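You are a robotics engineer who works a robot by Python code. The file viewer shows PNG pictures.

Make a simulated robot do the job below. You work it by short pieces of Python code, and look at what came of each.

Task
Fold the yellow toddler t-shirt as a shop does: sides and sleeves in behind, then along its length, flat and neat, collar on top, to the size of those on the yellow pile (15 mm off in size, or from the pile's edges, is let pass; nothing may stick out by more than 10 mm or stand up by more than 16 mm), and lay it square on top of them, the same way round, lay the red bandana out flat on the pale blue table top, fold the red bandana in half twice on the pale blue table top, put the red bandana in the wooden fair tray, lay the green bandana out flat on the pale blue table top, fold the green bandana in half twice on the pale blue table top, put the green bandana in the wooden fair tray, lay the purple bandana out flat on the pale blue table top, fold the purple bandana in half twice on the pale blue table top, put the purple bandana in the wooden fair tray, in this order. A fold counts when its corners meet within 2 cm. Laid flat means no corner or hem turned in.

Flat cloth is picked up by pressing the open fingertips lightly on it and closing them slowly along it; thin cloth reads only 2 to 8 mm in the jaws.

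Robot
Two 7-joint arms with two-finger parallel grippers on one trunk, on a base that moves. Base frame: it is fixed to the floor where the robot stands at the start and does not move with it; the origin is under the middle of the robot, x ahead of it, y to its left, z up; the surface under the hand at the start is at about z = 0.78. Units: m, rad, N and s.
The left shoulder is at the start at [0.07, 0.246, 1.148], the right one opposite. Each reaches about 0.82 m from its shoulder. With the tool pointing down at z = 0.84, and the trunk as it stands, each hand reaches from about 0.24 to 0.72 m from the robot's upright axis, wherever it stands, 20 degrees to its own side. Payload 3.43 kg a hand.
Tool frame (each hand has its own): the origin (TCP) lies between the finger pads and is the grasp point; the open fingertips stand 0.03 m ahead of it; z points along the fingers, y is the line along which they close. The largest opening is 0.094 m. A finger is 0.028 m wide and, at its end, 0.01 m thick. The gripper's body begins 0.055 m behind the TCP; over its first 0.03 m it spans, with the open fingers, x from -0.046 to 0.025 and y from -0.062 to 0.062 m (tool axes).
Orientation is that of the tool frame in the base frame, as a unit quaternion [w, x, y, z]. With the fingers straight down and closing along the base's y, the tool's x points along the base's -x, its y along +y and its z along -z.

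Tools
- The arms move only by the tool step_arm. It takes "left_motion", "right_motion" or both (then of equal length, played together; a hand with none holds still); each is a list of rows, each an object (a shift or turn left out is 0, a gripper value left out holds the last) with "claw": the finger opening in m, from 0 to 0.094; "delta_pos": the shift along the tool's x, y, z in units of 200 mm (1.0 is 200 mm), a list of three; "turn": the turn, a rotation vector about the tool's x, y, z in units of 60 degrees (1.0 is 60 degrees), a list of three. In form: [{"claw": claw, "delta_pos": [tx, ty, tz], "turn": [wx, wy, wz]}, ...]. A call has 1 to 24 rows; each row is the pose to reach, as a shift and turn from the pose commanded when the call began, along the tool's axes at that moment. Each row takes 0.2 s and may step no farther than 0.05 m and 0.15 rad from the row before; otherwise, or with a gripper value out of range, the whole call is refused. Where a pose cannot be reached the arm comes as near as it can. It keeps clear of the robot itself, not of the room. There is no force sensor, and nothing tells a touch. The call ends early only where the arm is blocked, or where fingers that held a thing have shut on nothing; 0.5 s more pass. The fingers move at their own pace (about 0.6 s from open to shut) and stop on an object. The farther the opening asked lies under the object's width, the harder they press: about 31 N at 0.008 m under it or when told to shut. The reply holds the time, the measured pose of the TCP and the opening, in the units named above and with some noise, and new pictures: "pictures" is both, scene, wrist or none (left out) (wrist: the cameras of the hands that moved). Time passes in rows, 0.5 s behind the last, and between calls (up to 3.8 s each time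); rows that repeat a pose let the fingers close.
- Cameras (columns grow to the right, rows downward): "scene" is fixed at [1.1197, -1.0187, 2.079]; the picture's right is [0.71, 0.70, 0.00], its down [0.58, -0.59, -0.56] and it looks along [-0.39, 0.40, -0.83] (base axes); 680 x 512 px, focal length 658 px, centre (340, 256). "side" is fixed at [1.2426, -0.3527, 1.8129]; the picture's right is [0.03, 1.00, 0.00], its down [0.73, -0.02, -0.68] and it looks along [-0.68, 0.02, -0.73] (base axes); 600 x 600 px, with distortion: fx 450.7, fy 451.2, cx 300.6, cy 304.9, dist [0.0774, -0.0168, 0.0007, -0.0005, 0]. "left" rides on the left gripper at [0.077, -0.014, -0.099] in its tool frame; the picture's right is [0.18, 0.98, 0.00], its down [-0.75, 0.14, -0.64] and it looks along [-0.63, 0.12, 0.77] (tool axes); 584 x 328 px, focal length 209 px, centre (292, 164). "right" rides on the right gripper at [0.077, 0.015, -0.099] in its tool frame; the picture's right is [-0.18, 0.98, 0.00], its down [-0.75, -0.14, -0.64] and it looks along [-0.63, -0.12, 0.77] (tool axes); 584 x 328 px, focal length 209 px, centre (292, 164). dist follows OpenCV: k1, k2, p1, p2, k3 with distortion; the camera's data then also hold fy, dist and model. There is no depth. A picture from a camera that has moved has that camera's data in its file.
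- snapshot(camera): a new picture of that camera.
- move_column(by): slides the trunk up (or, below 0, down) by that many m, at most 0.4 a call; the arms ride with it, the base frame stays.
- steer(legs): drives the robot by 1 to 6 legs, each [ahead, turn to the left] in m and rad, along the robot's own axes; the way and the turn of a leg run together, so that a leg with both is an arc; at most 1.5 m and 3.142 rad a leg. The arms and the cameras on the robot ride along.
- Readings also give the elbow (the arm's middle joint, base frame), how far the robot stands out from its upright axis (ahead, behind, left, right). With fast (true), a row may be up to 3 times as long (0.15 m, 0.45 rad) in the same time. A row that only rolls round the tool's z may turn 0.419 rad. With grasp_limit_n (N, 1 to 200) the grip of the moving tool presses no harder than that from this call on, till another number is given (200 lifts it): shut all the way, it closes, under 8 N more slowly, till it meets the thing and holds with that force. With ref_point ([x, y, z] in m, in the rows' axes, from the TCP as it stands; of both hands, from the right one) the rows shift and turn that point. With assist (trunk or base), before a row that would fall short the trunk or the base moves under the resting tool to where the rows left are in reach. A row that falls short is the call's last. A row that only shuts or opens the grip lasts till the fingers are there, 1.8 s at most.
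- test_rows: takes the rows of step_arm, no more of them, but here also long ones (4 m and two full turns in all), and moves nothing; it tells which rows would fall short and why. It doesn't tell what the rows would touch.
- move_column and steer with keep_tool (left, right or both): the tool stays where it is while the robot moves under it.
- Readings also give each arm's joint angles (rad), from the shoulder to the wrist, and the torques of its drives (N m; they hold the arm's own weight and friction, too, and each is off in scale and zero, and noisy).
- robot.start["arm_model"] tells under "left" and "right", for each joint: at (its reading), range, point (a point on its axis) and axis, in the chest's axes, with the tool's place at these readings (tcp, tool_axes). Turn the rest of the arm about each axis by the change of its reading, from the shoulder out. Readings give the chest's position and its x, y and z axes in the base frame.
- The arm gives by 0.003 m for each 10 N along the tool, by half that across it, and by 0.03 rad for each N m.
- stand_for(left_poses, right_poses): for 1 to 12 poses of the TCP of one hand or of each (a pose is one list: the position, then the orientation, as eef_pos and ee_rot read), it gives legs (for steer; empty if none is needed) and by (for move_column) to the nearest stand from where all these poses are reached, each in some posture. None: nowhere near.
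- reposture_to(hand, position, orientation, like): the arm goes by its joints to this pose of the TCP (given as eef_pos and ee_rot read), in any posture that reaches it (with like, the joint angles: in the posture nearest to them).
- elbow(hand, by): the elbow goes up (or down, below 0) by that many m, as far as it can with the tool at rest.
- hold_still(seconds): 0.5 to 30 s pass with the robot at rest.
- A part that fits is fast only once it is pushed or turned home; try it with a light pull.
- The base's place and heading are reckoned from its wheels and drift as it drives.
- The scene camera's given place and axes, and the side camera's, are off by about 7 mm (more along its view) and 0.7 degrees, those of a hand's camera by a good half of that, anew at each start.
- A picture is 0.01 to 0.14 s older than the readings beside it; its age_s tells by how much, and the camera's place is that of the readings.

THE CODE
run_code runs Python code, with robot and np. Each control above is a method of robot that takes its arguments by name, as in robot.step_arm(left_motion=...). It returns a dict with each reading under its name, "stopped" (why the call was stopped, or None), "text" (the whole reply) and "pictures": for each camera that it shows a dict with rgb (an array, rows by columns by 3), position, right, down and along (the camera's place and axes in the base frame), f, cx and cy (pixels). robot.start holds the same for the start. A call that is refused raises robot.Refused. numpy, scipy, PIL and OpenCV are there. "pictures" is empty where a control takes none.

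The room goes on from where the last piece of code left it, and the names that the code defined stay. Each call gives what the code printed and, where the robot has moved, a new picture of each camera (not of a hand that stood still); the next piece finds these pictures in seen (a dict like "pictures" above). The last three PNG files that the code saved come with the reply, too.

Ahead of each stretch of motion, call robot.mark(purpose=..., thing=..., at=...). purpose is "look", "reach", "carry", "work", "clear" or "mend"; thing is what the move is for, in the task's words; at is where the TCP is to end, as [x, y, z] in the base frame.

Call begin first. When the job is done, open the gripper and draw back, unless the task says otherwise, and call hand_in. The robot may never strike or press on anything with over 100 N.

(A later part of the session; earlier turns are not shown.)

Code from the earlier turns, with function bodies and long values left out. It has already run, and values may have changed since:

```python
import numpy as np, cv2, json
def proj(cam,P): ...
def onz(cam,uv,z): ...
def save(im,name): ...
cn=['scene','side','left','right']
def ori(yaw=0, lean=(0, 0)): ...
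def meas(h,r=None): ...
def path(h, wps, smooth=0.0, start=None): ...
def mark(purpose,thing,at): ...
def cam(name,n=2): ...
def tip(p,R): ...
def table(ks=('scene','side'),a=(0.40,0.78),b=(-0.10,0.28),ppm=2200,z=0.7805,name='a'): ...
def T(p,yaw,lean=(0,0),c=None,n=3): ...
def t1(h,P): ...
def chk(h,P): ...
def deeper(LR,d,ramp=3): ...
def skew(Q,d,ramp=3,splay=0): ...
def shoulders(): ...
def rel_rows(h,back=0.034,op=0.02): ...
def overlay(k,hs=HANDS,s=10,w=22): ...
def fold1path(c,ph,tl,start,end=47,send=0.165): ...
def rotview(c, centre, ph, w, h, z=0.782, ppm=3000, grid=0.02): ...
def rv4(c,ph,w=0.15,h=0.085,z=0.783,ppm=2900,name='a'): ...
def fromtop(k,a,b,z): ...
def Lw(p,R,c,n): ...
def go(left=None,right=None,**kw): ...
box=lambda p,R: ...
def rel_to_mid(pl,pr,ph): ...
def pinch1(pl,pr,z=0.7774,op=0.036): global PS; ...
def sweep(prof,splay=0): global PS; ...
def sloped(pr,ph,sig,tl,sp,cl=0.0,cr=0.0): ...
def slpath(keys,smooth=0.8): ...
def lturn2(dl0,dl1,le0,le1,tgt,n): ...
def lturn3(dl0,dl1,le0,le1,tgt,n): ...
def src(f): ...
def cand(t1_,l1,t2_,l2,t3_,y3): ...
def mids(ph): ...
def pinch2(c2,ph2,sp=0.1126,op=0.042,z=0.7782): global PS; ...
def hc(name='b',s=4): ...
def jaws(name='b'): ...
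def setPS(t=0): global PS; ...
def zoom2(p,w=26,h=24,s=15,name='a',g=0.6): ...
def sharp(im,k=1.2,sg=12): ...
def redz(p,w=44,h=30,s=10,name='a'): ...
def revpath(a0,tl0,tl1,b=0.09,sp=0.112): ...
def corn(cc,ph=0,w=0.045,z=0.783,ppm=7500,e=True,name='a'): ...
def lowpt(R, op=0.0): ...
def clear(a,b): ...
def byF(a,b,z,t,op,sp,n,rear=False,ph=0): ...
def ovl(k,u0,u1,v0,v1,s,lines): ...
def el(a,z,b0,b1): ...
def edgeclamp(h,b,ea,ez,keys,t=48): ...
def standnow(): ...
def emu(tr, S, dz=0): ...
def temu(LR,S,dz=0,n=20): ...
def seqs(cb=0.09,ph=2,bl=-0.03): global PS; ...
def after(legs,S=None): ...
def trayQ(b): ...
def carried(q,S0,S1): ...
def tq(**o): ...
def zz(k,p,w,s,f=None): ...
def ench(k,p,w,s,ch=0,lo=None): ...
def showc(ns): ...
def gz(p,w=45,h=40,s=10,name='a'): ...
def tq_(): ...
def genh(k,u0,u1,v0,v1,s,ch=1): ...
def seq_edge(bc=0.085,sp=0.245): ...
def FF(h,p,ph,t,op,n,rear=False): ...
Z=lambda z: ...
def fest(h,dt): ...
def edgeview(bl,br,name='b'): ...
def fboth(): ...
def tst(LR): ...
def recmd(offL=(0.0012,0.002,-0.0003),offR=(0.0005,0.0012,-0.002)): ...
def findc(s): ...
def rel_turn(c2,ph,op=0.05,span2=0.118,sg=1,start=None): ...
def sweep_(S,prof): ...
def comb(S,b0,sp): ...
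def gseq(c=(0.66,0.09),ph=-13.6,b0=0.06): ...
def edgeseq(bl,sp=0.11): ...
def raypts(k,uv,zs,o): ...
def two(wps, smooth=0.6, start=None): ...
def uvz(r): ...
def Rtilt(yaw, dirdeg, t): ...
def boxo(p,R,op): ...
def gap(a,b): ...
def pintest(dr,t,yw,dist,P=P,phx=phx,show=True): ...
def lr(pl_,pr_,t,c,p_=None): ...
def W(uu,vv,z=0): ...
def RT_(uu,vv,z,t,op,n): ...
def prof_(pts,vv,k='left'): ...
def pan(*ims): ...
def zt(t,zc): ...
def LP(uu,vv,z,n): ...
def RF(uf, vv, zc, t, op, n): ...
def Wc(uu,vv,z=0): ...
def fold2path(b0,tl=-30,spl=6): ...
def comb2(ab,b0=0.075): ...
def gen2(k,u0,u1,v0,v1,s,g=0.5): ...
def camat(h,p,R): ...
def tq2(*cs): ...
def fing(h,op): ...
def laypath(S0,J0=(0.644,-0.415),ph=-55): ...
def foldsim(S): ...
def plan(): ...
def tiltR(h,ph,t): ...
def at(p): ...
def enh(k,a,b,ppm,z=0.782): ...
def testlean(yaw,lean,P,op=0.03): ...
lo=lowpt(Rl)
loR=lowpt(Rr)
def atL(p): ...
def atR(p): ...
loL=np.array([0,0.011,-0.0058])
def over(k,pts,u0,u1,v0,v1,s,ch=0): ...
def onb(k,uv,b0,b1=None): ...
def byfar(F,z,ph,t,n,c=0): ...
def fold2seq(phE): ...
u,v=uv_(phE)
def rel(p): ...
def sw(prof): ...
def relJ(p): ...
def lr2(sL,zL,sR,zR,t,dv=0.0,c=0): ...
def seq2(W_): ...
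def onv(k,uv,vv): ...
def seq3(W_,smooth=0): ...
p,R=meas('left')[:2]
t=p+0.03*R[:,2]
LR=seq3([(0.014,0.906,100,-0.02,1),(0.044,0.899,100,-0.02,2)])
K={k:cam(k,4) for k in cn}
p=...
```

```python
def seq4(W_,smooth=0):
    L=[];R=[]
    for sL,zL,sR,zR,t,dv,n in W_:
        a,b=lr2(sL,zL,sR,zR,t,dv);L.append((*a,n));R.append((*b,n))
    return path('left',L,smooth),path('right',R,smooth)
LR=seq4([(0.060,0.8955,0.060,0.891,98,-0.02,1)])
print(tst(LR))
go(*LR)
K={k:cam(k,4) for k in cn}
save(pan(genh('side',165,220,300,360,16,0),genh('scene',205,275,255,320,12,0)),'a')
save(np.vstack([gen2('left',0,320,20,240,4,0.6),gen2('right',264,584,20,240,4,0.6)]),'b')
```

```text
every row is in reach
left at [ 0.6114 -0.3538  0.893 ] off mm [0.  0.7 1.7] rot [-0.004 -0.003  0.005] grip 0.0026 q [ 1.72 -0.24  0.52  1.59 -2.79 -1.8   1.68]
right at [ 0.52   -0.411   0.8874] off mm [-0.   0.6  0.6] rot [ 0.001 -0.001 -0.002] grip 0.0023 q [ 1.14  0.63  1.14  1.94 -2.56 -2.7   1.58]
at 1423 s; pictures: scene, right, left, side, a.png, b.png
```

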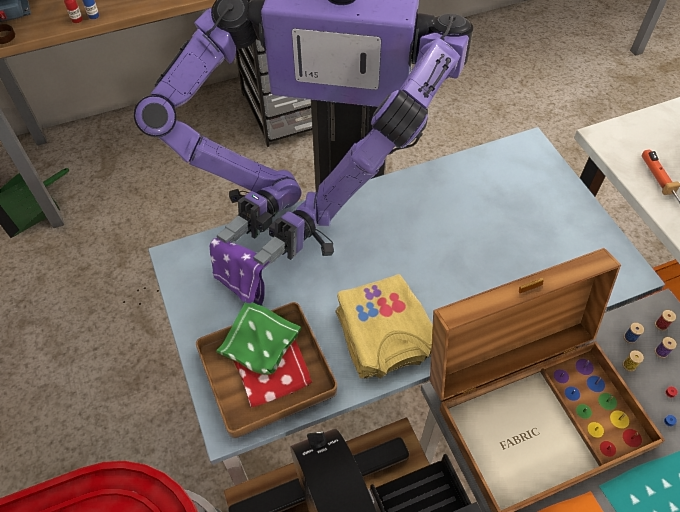

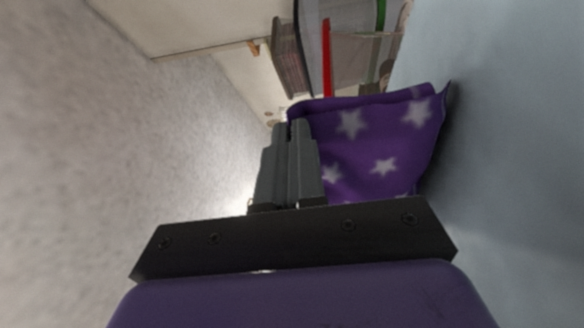

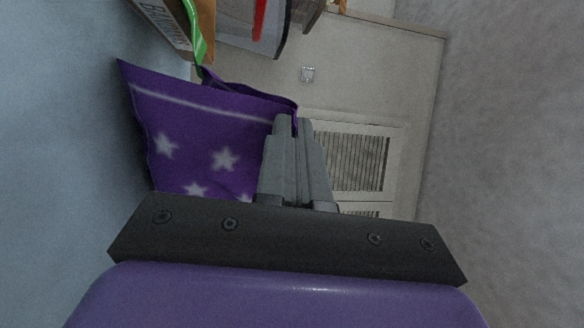

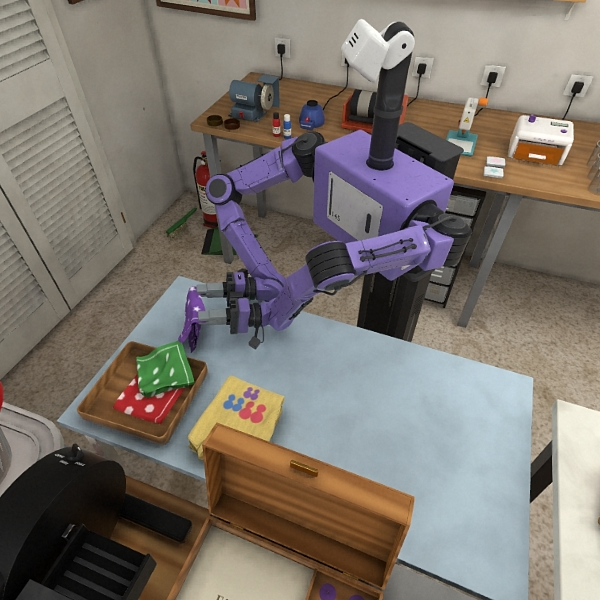

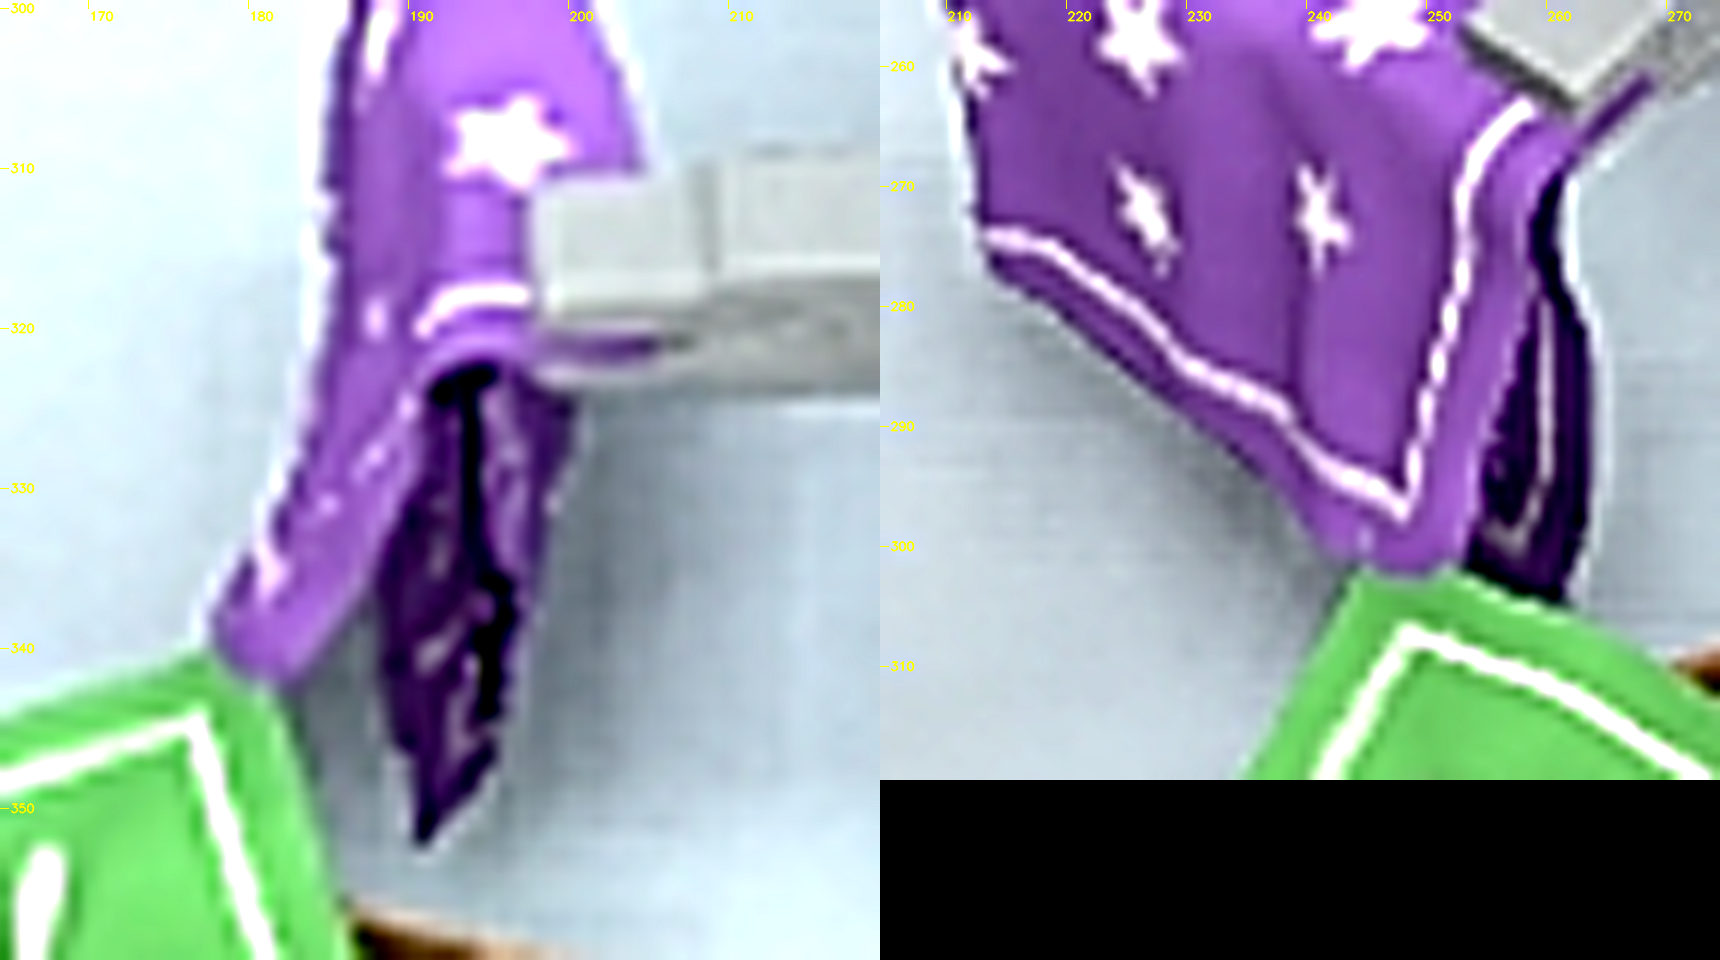

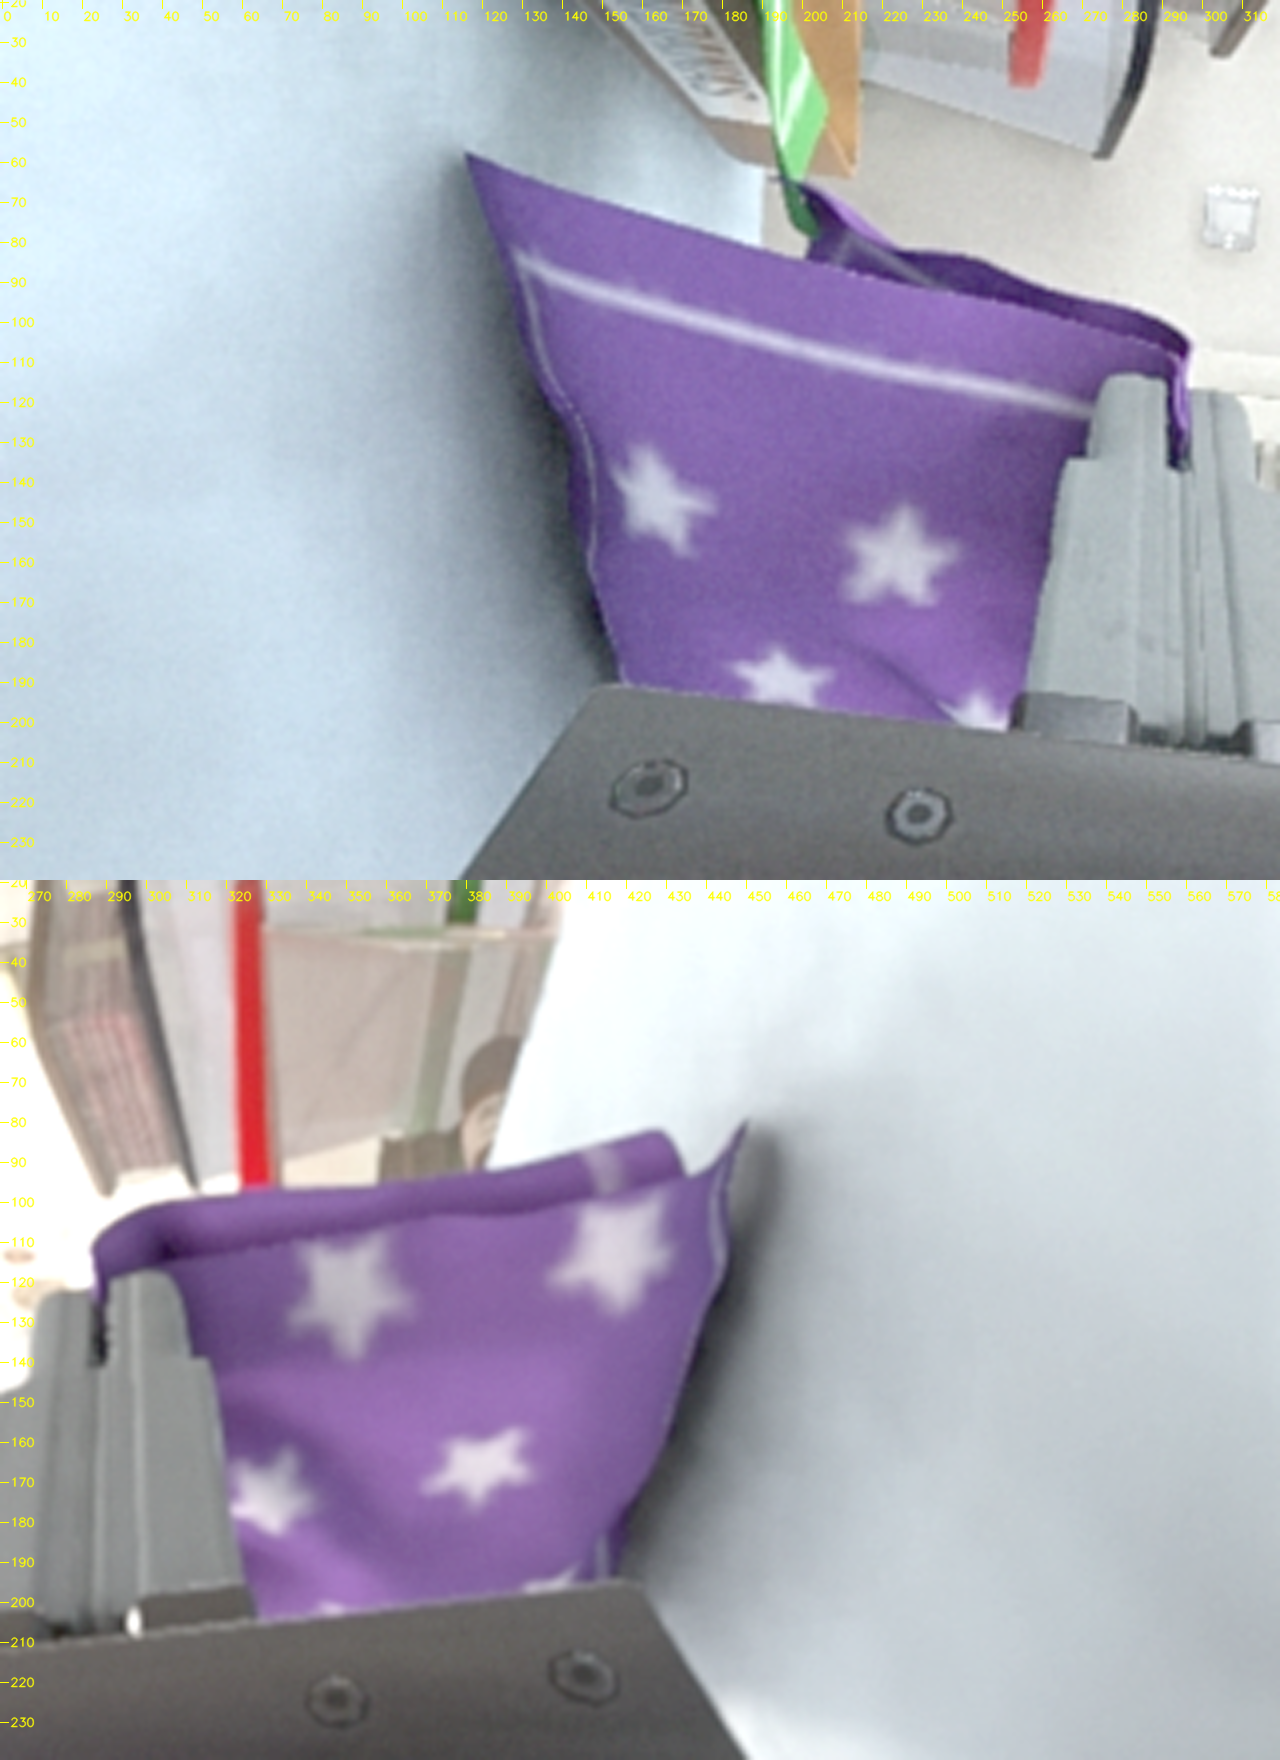

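```python
K={k:cam(k,8) for k in cn}
for nm,o in dict(Pb=dict(side=(190.8,352.3),left=(116,57)),J=dict(side=(181,342),scene=(249,302),left=(198,65)),Paw=dict(side=(181.5,335.5),scene=(248,297)),Pcw=dict(side=(191.3,340.7),scene=(257,300))).items():
    p,e=tq(**o);print(nm,p,e,relJ(p))
print([relJ(onz(K['right'],np.array(q,float),0.7815)) for q in[(450,79),(446,110),(435,145),(421,178),(419,195)]])
save(pan(genh('side',170,205,320,358,24,0),genh('scene',232,270,280,318,24,0)),'a')
save(gen2('left',170,240,40,100,16,0.6),'b')
```

```text
Pb [ 0.6674 -0.3969  0.7815] [1.4, 1.4] (-24, 1, 0.7815)
J [ 0.6735 -0.4158  0.827 ] [1.8, 1.6, 0.8] (-5, -3, 0.827)
Paw [ 0.6651 -0.4161  0.8401] [2.0, 2.0] (-9, -11, 0.8401)
Pcw [ 0.6577 -0.3974  0.8112] [5.9, 5.9] (-29, -7, 0.8112)
[(-28, -145, 0.7815), (-35, -126, 0.7815), (-35, -96, 0.7815), (-28, -52, 0.7815), (-34, -34, 0.7815)]
at 1423 s; pictures: a.png, b.png
```

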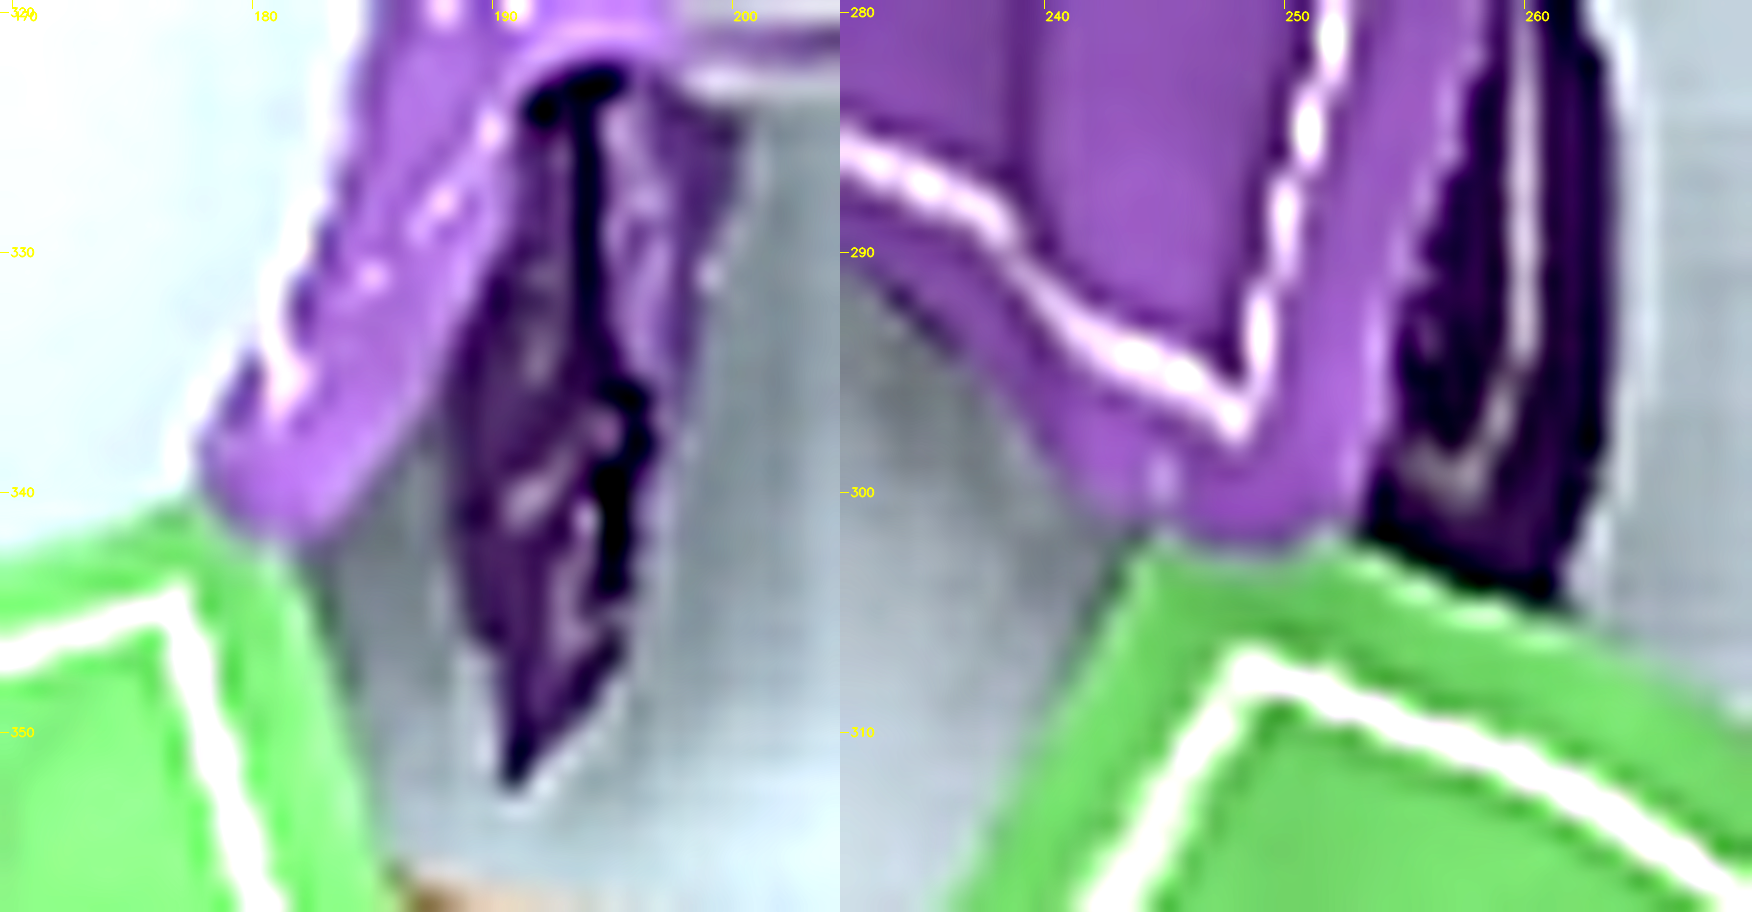

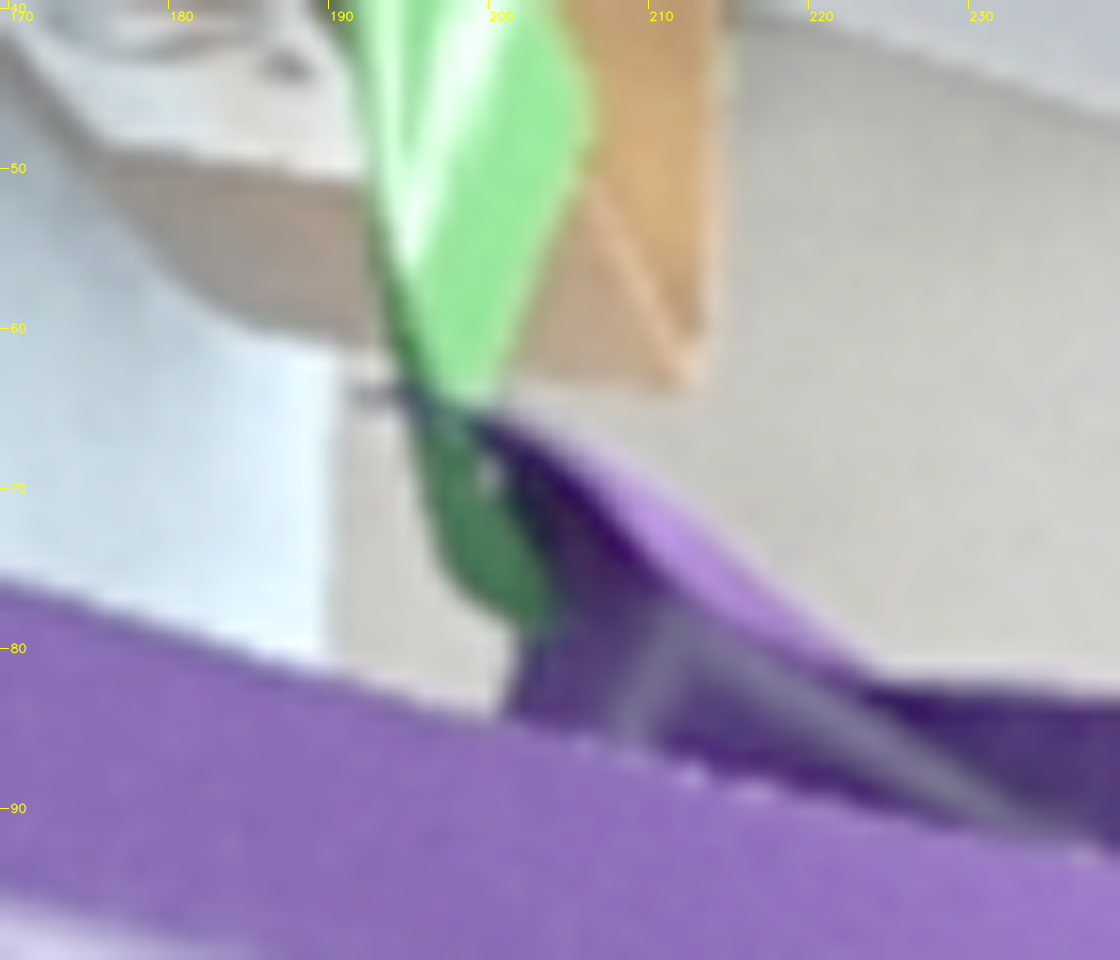

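```python
print(src(findc)); print(src(showc))
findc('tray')
for f in [ori,tiltR,at,lowpt,tip,T,Lw,path,go,chk,t1,tst,gap,boxo,rel_rows,mark]:
    try: print(src(f))
    except Exception as e: print(f,e)
```

```text
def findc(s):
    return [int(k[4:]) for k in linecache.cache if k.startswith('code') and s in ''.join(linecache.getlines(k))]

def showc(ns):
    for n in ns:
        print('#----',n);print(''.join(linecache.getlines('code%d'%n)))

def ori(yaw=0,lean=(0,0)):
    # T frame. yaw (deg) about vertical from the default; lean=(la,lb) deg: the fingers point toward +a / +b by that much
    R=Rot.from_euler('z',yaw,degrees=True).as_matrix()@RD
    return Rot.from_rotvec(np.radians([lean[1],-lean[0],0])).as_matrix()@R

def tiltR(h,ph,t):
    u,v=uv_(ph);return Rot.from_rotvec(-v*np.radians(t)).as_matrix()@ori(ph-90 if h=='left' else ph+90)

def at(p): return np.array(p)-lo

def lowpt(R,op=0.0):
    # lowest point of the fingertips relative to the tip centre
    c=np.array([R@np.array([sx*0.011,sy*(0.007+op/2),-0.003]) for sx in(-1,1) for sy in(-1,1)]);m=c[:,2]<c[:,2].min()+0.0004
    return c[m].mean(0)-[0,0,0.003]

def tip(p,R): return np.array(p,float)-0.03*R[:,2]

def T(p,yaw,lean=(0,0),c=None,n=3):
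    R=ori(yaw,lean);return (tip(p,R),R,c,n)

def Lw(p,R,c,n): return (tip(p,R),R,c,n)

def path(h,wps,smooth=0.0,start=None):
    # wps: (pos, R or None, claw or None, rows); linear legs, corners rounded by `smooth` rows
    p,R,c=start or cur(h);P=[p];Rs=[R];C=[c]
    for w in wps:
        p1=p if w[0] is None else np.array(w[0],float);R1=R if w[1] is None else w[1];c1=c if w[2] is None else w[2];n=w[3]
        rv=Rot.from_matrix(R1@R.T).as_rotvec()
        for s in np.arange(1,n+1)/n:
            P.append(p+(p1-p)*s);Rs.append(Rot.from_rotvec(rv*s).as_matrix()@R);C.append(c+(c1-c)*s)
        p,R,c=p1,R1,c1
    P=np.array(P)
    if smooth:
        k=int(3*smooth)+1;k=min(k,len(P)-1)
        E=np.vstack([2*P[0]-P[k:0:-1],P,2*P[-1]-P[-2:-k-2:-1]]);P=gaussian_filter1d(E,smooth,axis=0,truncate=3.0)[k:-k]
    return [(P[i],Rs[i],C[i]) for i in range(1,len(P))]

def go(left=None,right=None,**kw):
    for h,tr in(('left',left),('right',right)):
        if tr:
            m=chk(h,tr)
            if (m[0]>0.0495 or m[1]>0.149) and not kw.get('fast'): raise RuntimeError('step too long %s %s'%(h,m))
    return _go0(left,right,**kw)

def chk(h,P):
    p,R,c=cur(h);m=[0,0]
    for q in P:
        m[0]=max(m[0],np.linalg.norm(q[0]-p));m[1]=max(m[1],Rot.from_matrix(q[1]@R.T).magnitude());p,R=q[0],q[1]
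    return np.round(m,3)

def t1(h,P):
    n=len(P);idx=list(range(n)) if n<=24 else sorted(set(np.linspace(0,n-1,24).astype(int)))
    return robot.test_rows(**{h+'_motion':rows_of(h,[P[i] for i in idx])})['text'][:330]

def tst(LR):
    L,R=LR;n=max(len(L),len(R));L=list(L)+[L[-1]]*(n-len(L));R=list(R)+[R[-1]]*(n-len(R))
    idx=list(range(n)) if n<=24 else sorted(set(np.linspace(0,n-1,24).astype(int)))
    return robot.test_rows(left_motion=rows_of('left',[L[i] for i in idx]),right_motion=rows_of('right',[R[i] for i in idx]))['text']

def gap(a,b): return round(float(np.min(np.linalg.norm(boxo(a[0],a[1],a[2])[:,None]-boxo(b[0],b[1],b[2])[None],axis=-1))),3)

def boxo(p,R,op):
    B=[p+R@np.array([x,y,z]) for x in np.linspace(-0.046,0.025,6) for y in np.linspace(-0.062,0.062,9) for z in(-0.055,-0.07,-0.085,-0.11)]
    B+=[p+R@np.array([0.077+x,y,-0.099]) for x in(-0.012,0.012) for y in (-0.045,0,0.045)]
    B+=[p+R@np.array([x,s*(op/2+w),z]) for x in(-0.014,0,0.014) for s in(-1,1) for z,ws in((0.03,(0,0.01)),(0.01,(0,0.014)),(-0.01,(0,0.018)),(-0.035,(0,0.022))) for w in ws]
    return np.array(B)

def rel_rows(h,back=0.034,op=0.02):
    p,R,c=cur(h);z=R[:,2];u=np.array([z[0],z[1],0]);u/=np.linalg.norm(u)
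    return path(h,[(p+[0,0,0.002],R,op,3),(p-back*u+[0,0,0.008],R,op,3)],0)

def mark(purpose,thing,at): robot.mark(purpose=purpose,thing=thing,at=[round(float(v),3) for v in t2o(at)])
at 1423 s; pictures: none, as the robot has not moved
```

```python
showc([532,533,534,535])
table(ks=('scene','side'),a=(0.66,0.97),b=(-0.60,-0.24),ppm=2300,z=0.817,name='a')
print(standnow(), lo, loL, loR)
```

```text
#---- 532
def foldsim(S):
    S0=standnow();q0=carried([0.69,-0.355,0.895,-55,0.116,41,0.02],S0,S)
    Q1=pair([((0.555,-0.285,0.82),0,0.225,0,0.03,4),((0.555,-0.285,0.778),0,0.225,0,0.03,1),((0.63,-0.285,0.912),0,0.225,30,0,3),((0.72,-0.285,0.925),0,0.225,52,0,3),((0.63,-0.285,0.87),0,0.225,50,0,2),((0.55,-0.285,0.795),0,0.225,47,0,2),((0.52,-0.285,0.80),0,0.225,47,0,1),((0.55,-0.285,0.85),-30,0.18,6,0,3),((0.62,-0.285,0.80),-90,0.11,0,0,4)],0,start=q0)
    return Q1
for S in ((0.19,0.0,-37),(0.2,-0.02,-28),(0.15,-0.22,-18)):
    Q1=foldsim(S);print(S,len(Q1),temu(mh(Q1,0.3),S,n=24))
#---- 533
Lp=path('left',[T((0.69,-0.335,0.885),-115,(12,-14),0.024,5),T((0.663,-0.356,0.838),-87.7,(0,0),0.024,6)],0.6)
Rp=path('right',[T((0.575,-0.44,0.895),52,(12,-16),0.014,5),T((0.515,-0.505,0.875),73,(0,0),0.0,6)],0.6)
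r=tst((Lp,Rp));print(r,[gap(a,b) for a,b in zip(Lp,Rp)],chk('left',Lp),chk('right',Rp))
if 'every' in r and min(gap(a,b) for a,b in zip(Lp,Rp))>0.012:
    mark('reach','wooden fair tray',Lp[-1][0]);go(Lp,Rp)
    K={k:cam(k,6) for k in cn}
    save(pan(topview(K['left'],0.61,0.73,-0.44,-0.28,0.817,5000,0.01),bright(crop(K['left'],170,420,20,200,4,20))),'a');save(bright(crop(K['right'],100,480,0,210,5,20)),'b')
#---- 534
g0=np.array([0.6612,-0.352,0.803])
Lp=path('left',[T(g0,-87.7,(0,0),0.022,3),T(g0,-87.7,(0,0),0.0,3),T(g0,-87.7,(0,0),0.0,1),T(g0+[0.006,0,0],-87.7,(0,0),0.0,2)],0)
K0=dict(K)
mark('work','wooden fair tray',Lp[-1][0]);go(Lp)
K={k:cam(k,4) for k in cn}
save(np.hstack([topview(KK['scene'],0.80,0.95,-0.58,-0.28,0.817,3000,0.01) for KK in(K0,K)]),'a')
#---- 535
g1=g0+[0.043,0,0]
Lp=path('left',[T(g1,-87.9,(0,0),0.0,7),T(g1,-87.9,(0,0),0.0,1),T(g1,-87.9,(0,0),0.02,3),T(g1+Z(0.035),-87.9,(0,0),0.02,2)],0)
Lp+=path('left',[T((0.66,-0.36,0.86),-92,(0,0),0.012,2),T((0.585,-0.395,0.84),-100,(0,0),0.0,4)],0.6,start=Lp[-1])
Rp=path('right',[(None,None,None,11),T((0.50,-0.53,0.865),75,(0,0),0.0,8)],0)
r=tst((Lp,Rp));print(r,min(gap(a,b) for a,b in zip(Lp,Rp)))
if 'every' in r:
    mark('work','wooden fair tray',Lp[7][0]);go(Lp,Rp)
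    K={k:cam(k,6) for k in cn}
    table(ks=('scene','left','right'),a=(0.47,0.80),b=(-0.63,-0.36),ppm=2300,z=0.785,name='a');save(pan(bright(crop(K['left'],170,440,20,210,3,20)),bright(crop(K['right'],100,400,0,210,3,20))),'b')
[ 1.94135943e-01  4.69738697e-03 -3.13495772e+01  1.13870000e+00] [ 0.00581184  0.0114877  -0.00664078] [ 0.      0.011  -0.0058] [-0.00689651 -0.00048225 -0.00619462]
at 1423 s; pictures: a.png
```

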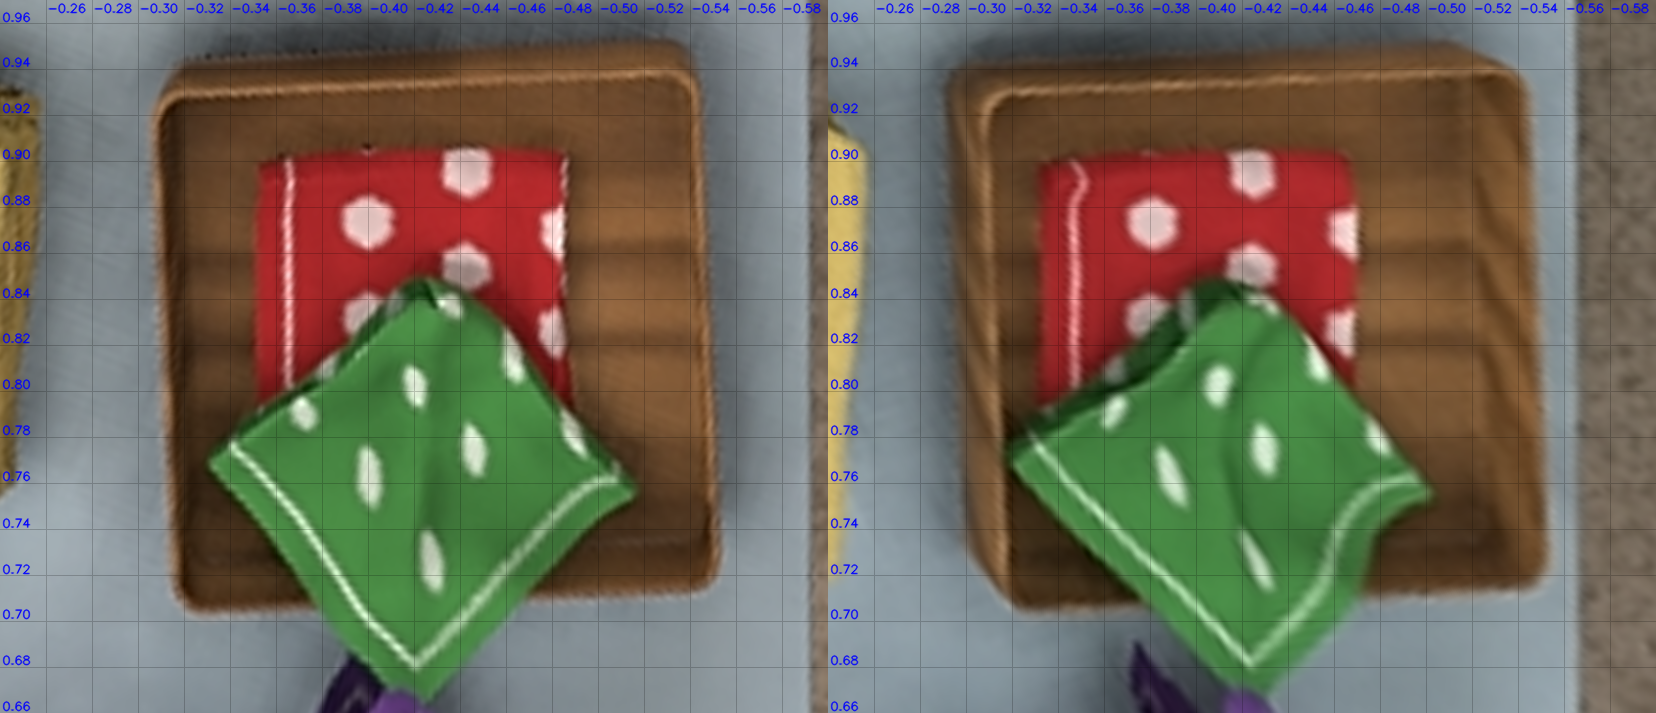

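```python
LR=seq4([(0.070,0.868,0.072,0.862,84,-0.016,3),(0.082,0.836,0.086,0.826,62,-0.012,3)],0.5)
print(tst(LR),[round(boxo(*q[:3])[:,2].min(),3) for q in LR[0]],[round(boxo(*q[:3])[:,2].min(),3) for q in LR[1]])
pR,RR,_=LR[1][-1]
gT=np.array([0.765,-0.5475,0.808]);RT_=ori(2.3,(38,0));dT=-0.035*u
Rp=path('right',[(pR+Z(0.0015),RR,0.02,3),(pR-0.030*u+Z(0.012),RR,0.02,2),(pR-0.035*u-0.03*v+Z(0.05),RR,0.02,2),T((0.62,-0.54,0.885),12,(36,-16),0.02,5),Lw(gT-0.035*RT_[:,2]+Z(0.005),RT_,0.022,5),Lw(gT,RT_,0.022,2),Lw(gT+dT,RT_,0.0,4)],0.5,start=LR[1][-1])
full=(LR[0]+[LR[0][-1]]*len(Rp),LR[1]+Rp)
print(tst(full));print([gap(a,b) for a,b in zip(*full)]);print(chk('right',full[1]))
print([round(boxo(*q[:3])[:,2].min(),3) for q in Rp])
```

```text
every row is in reach [0.816, 0.817, 0.815, 0.816, 0.818, 0.821] [0.811, 0.812, 0.809, 0.809, 0.81, 0.811]
every row is in reach
[0.017, 0.018, 0.018, 0.018, 0.017, 0.017, 0.017, 0.017, 0.017, 0.017, 0.018, 0.032, 0.045, 0.038, 0.031, 0.031, 0.063, 0.106, 0.117, 0.123, 0.123, 0.129, 0.138, 0.138, 0.137, 0.129, 0.121, 0.113, 0.105]
[0.041 0.161]
[0.812, 0.812, 0.81, 0.815, 0.822, 0.839, 0.857, 0.859, 0.86, 0.863, 0.866, 0.869, 0.862, 0.854, 0.846, 0.839, 0.831, 0.815, 0.801, 0.799, 0.799, 0.799, 0.799]
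at 1423 s; pictures: scene, side
```

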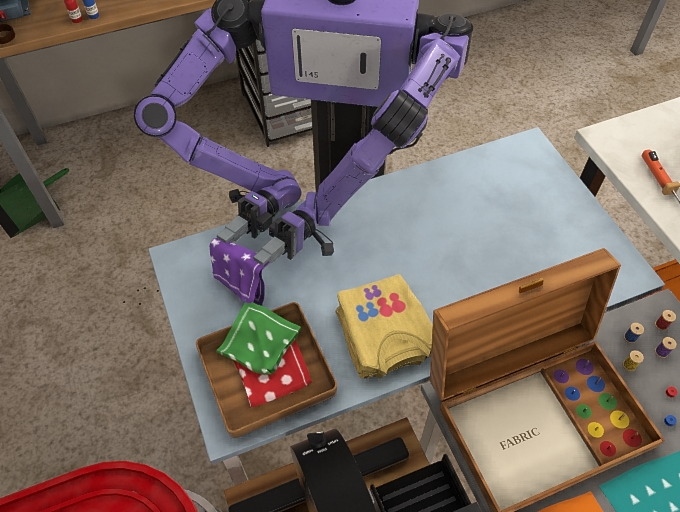

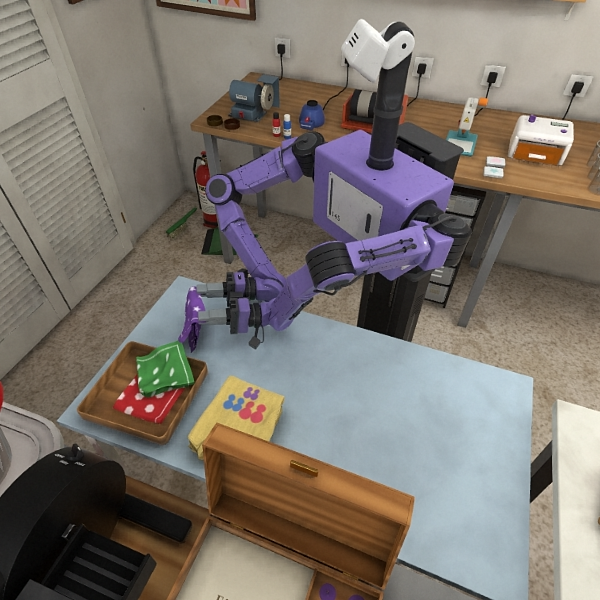

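```python
mark('work','purple bandana, second fold',LR[0][-1][0]);go(*LR)
K={k:cam(k,4) for k in cn}
save(pan(genh('side',165,235,285,360,12,0),genh('scene',205,290,245,320,12,0)),'a')
save(np.vstack([gen2('left',60,380,0,220,4,0.6),gen2('right',204,524,0,220,4,0.6)]),'b')
```

```text
left at [ 0.6087 -0.3336  0.852 ] off mm [0.6 0.7 1.9] rot [-0.002 -0.009  0.008] grip 0.0026 q [ 1.97 -0.2   0.58  1.78 -2.64 -1.04  1.28]
right at [ 0.5153 -0.387   0.8401] off mm [ 0.2  0.8 -0. ] rot [ 0.001 -0.006 -0.004] grip 0.0023 q [ 1.27  0.66  1.19  2.09 -2.24 -2.23  1.33]
at 1424 s; pictures: scene, right, left, side, a.png, b.png
```

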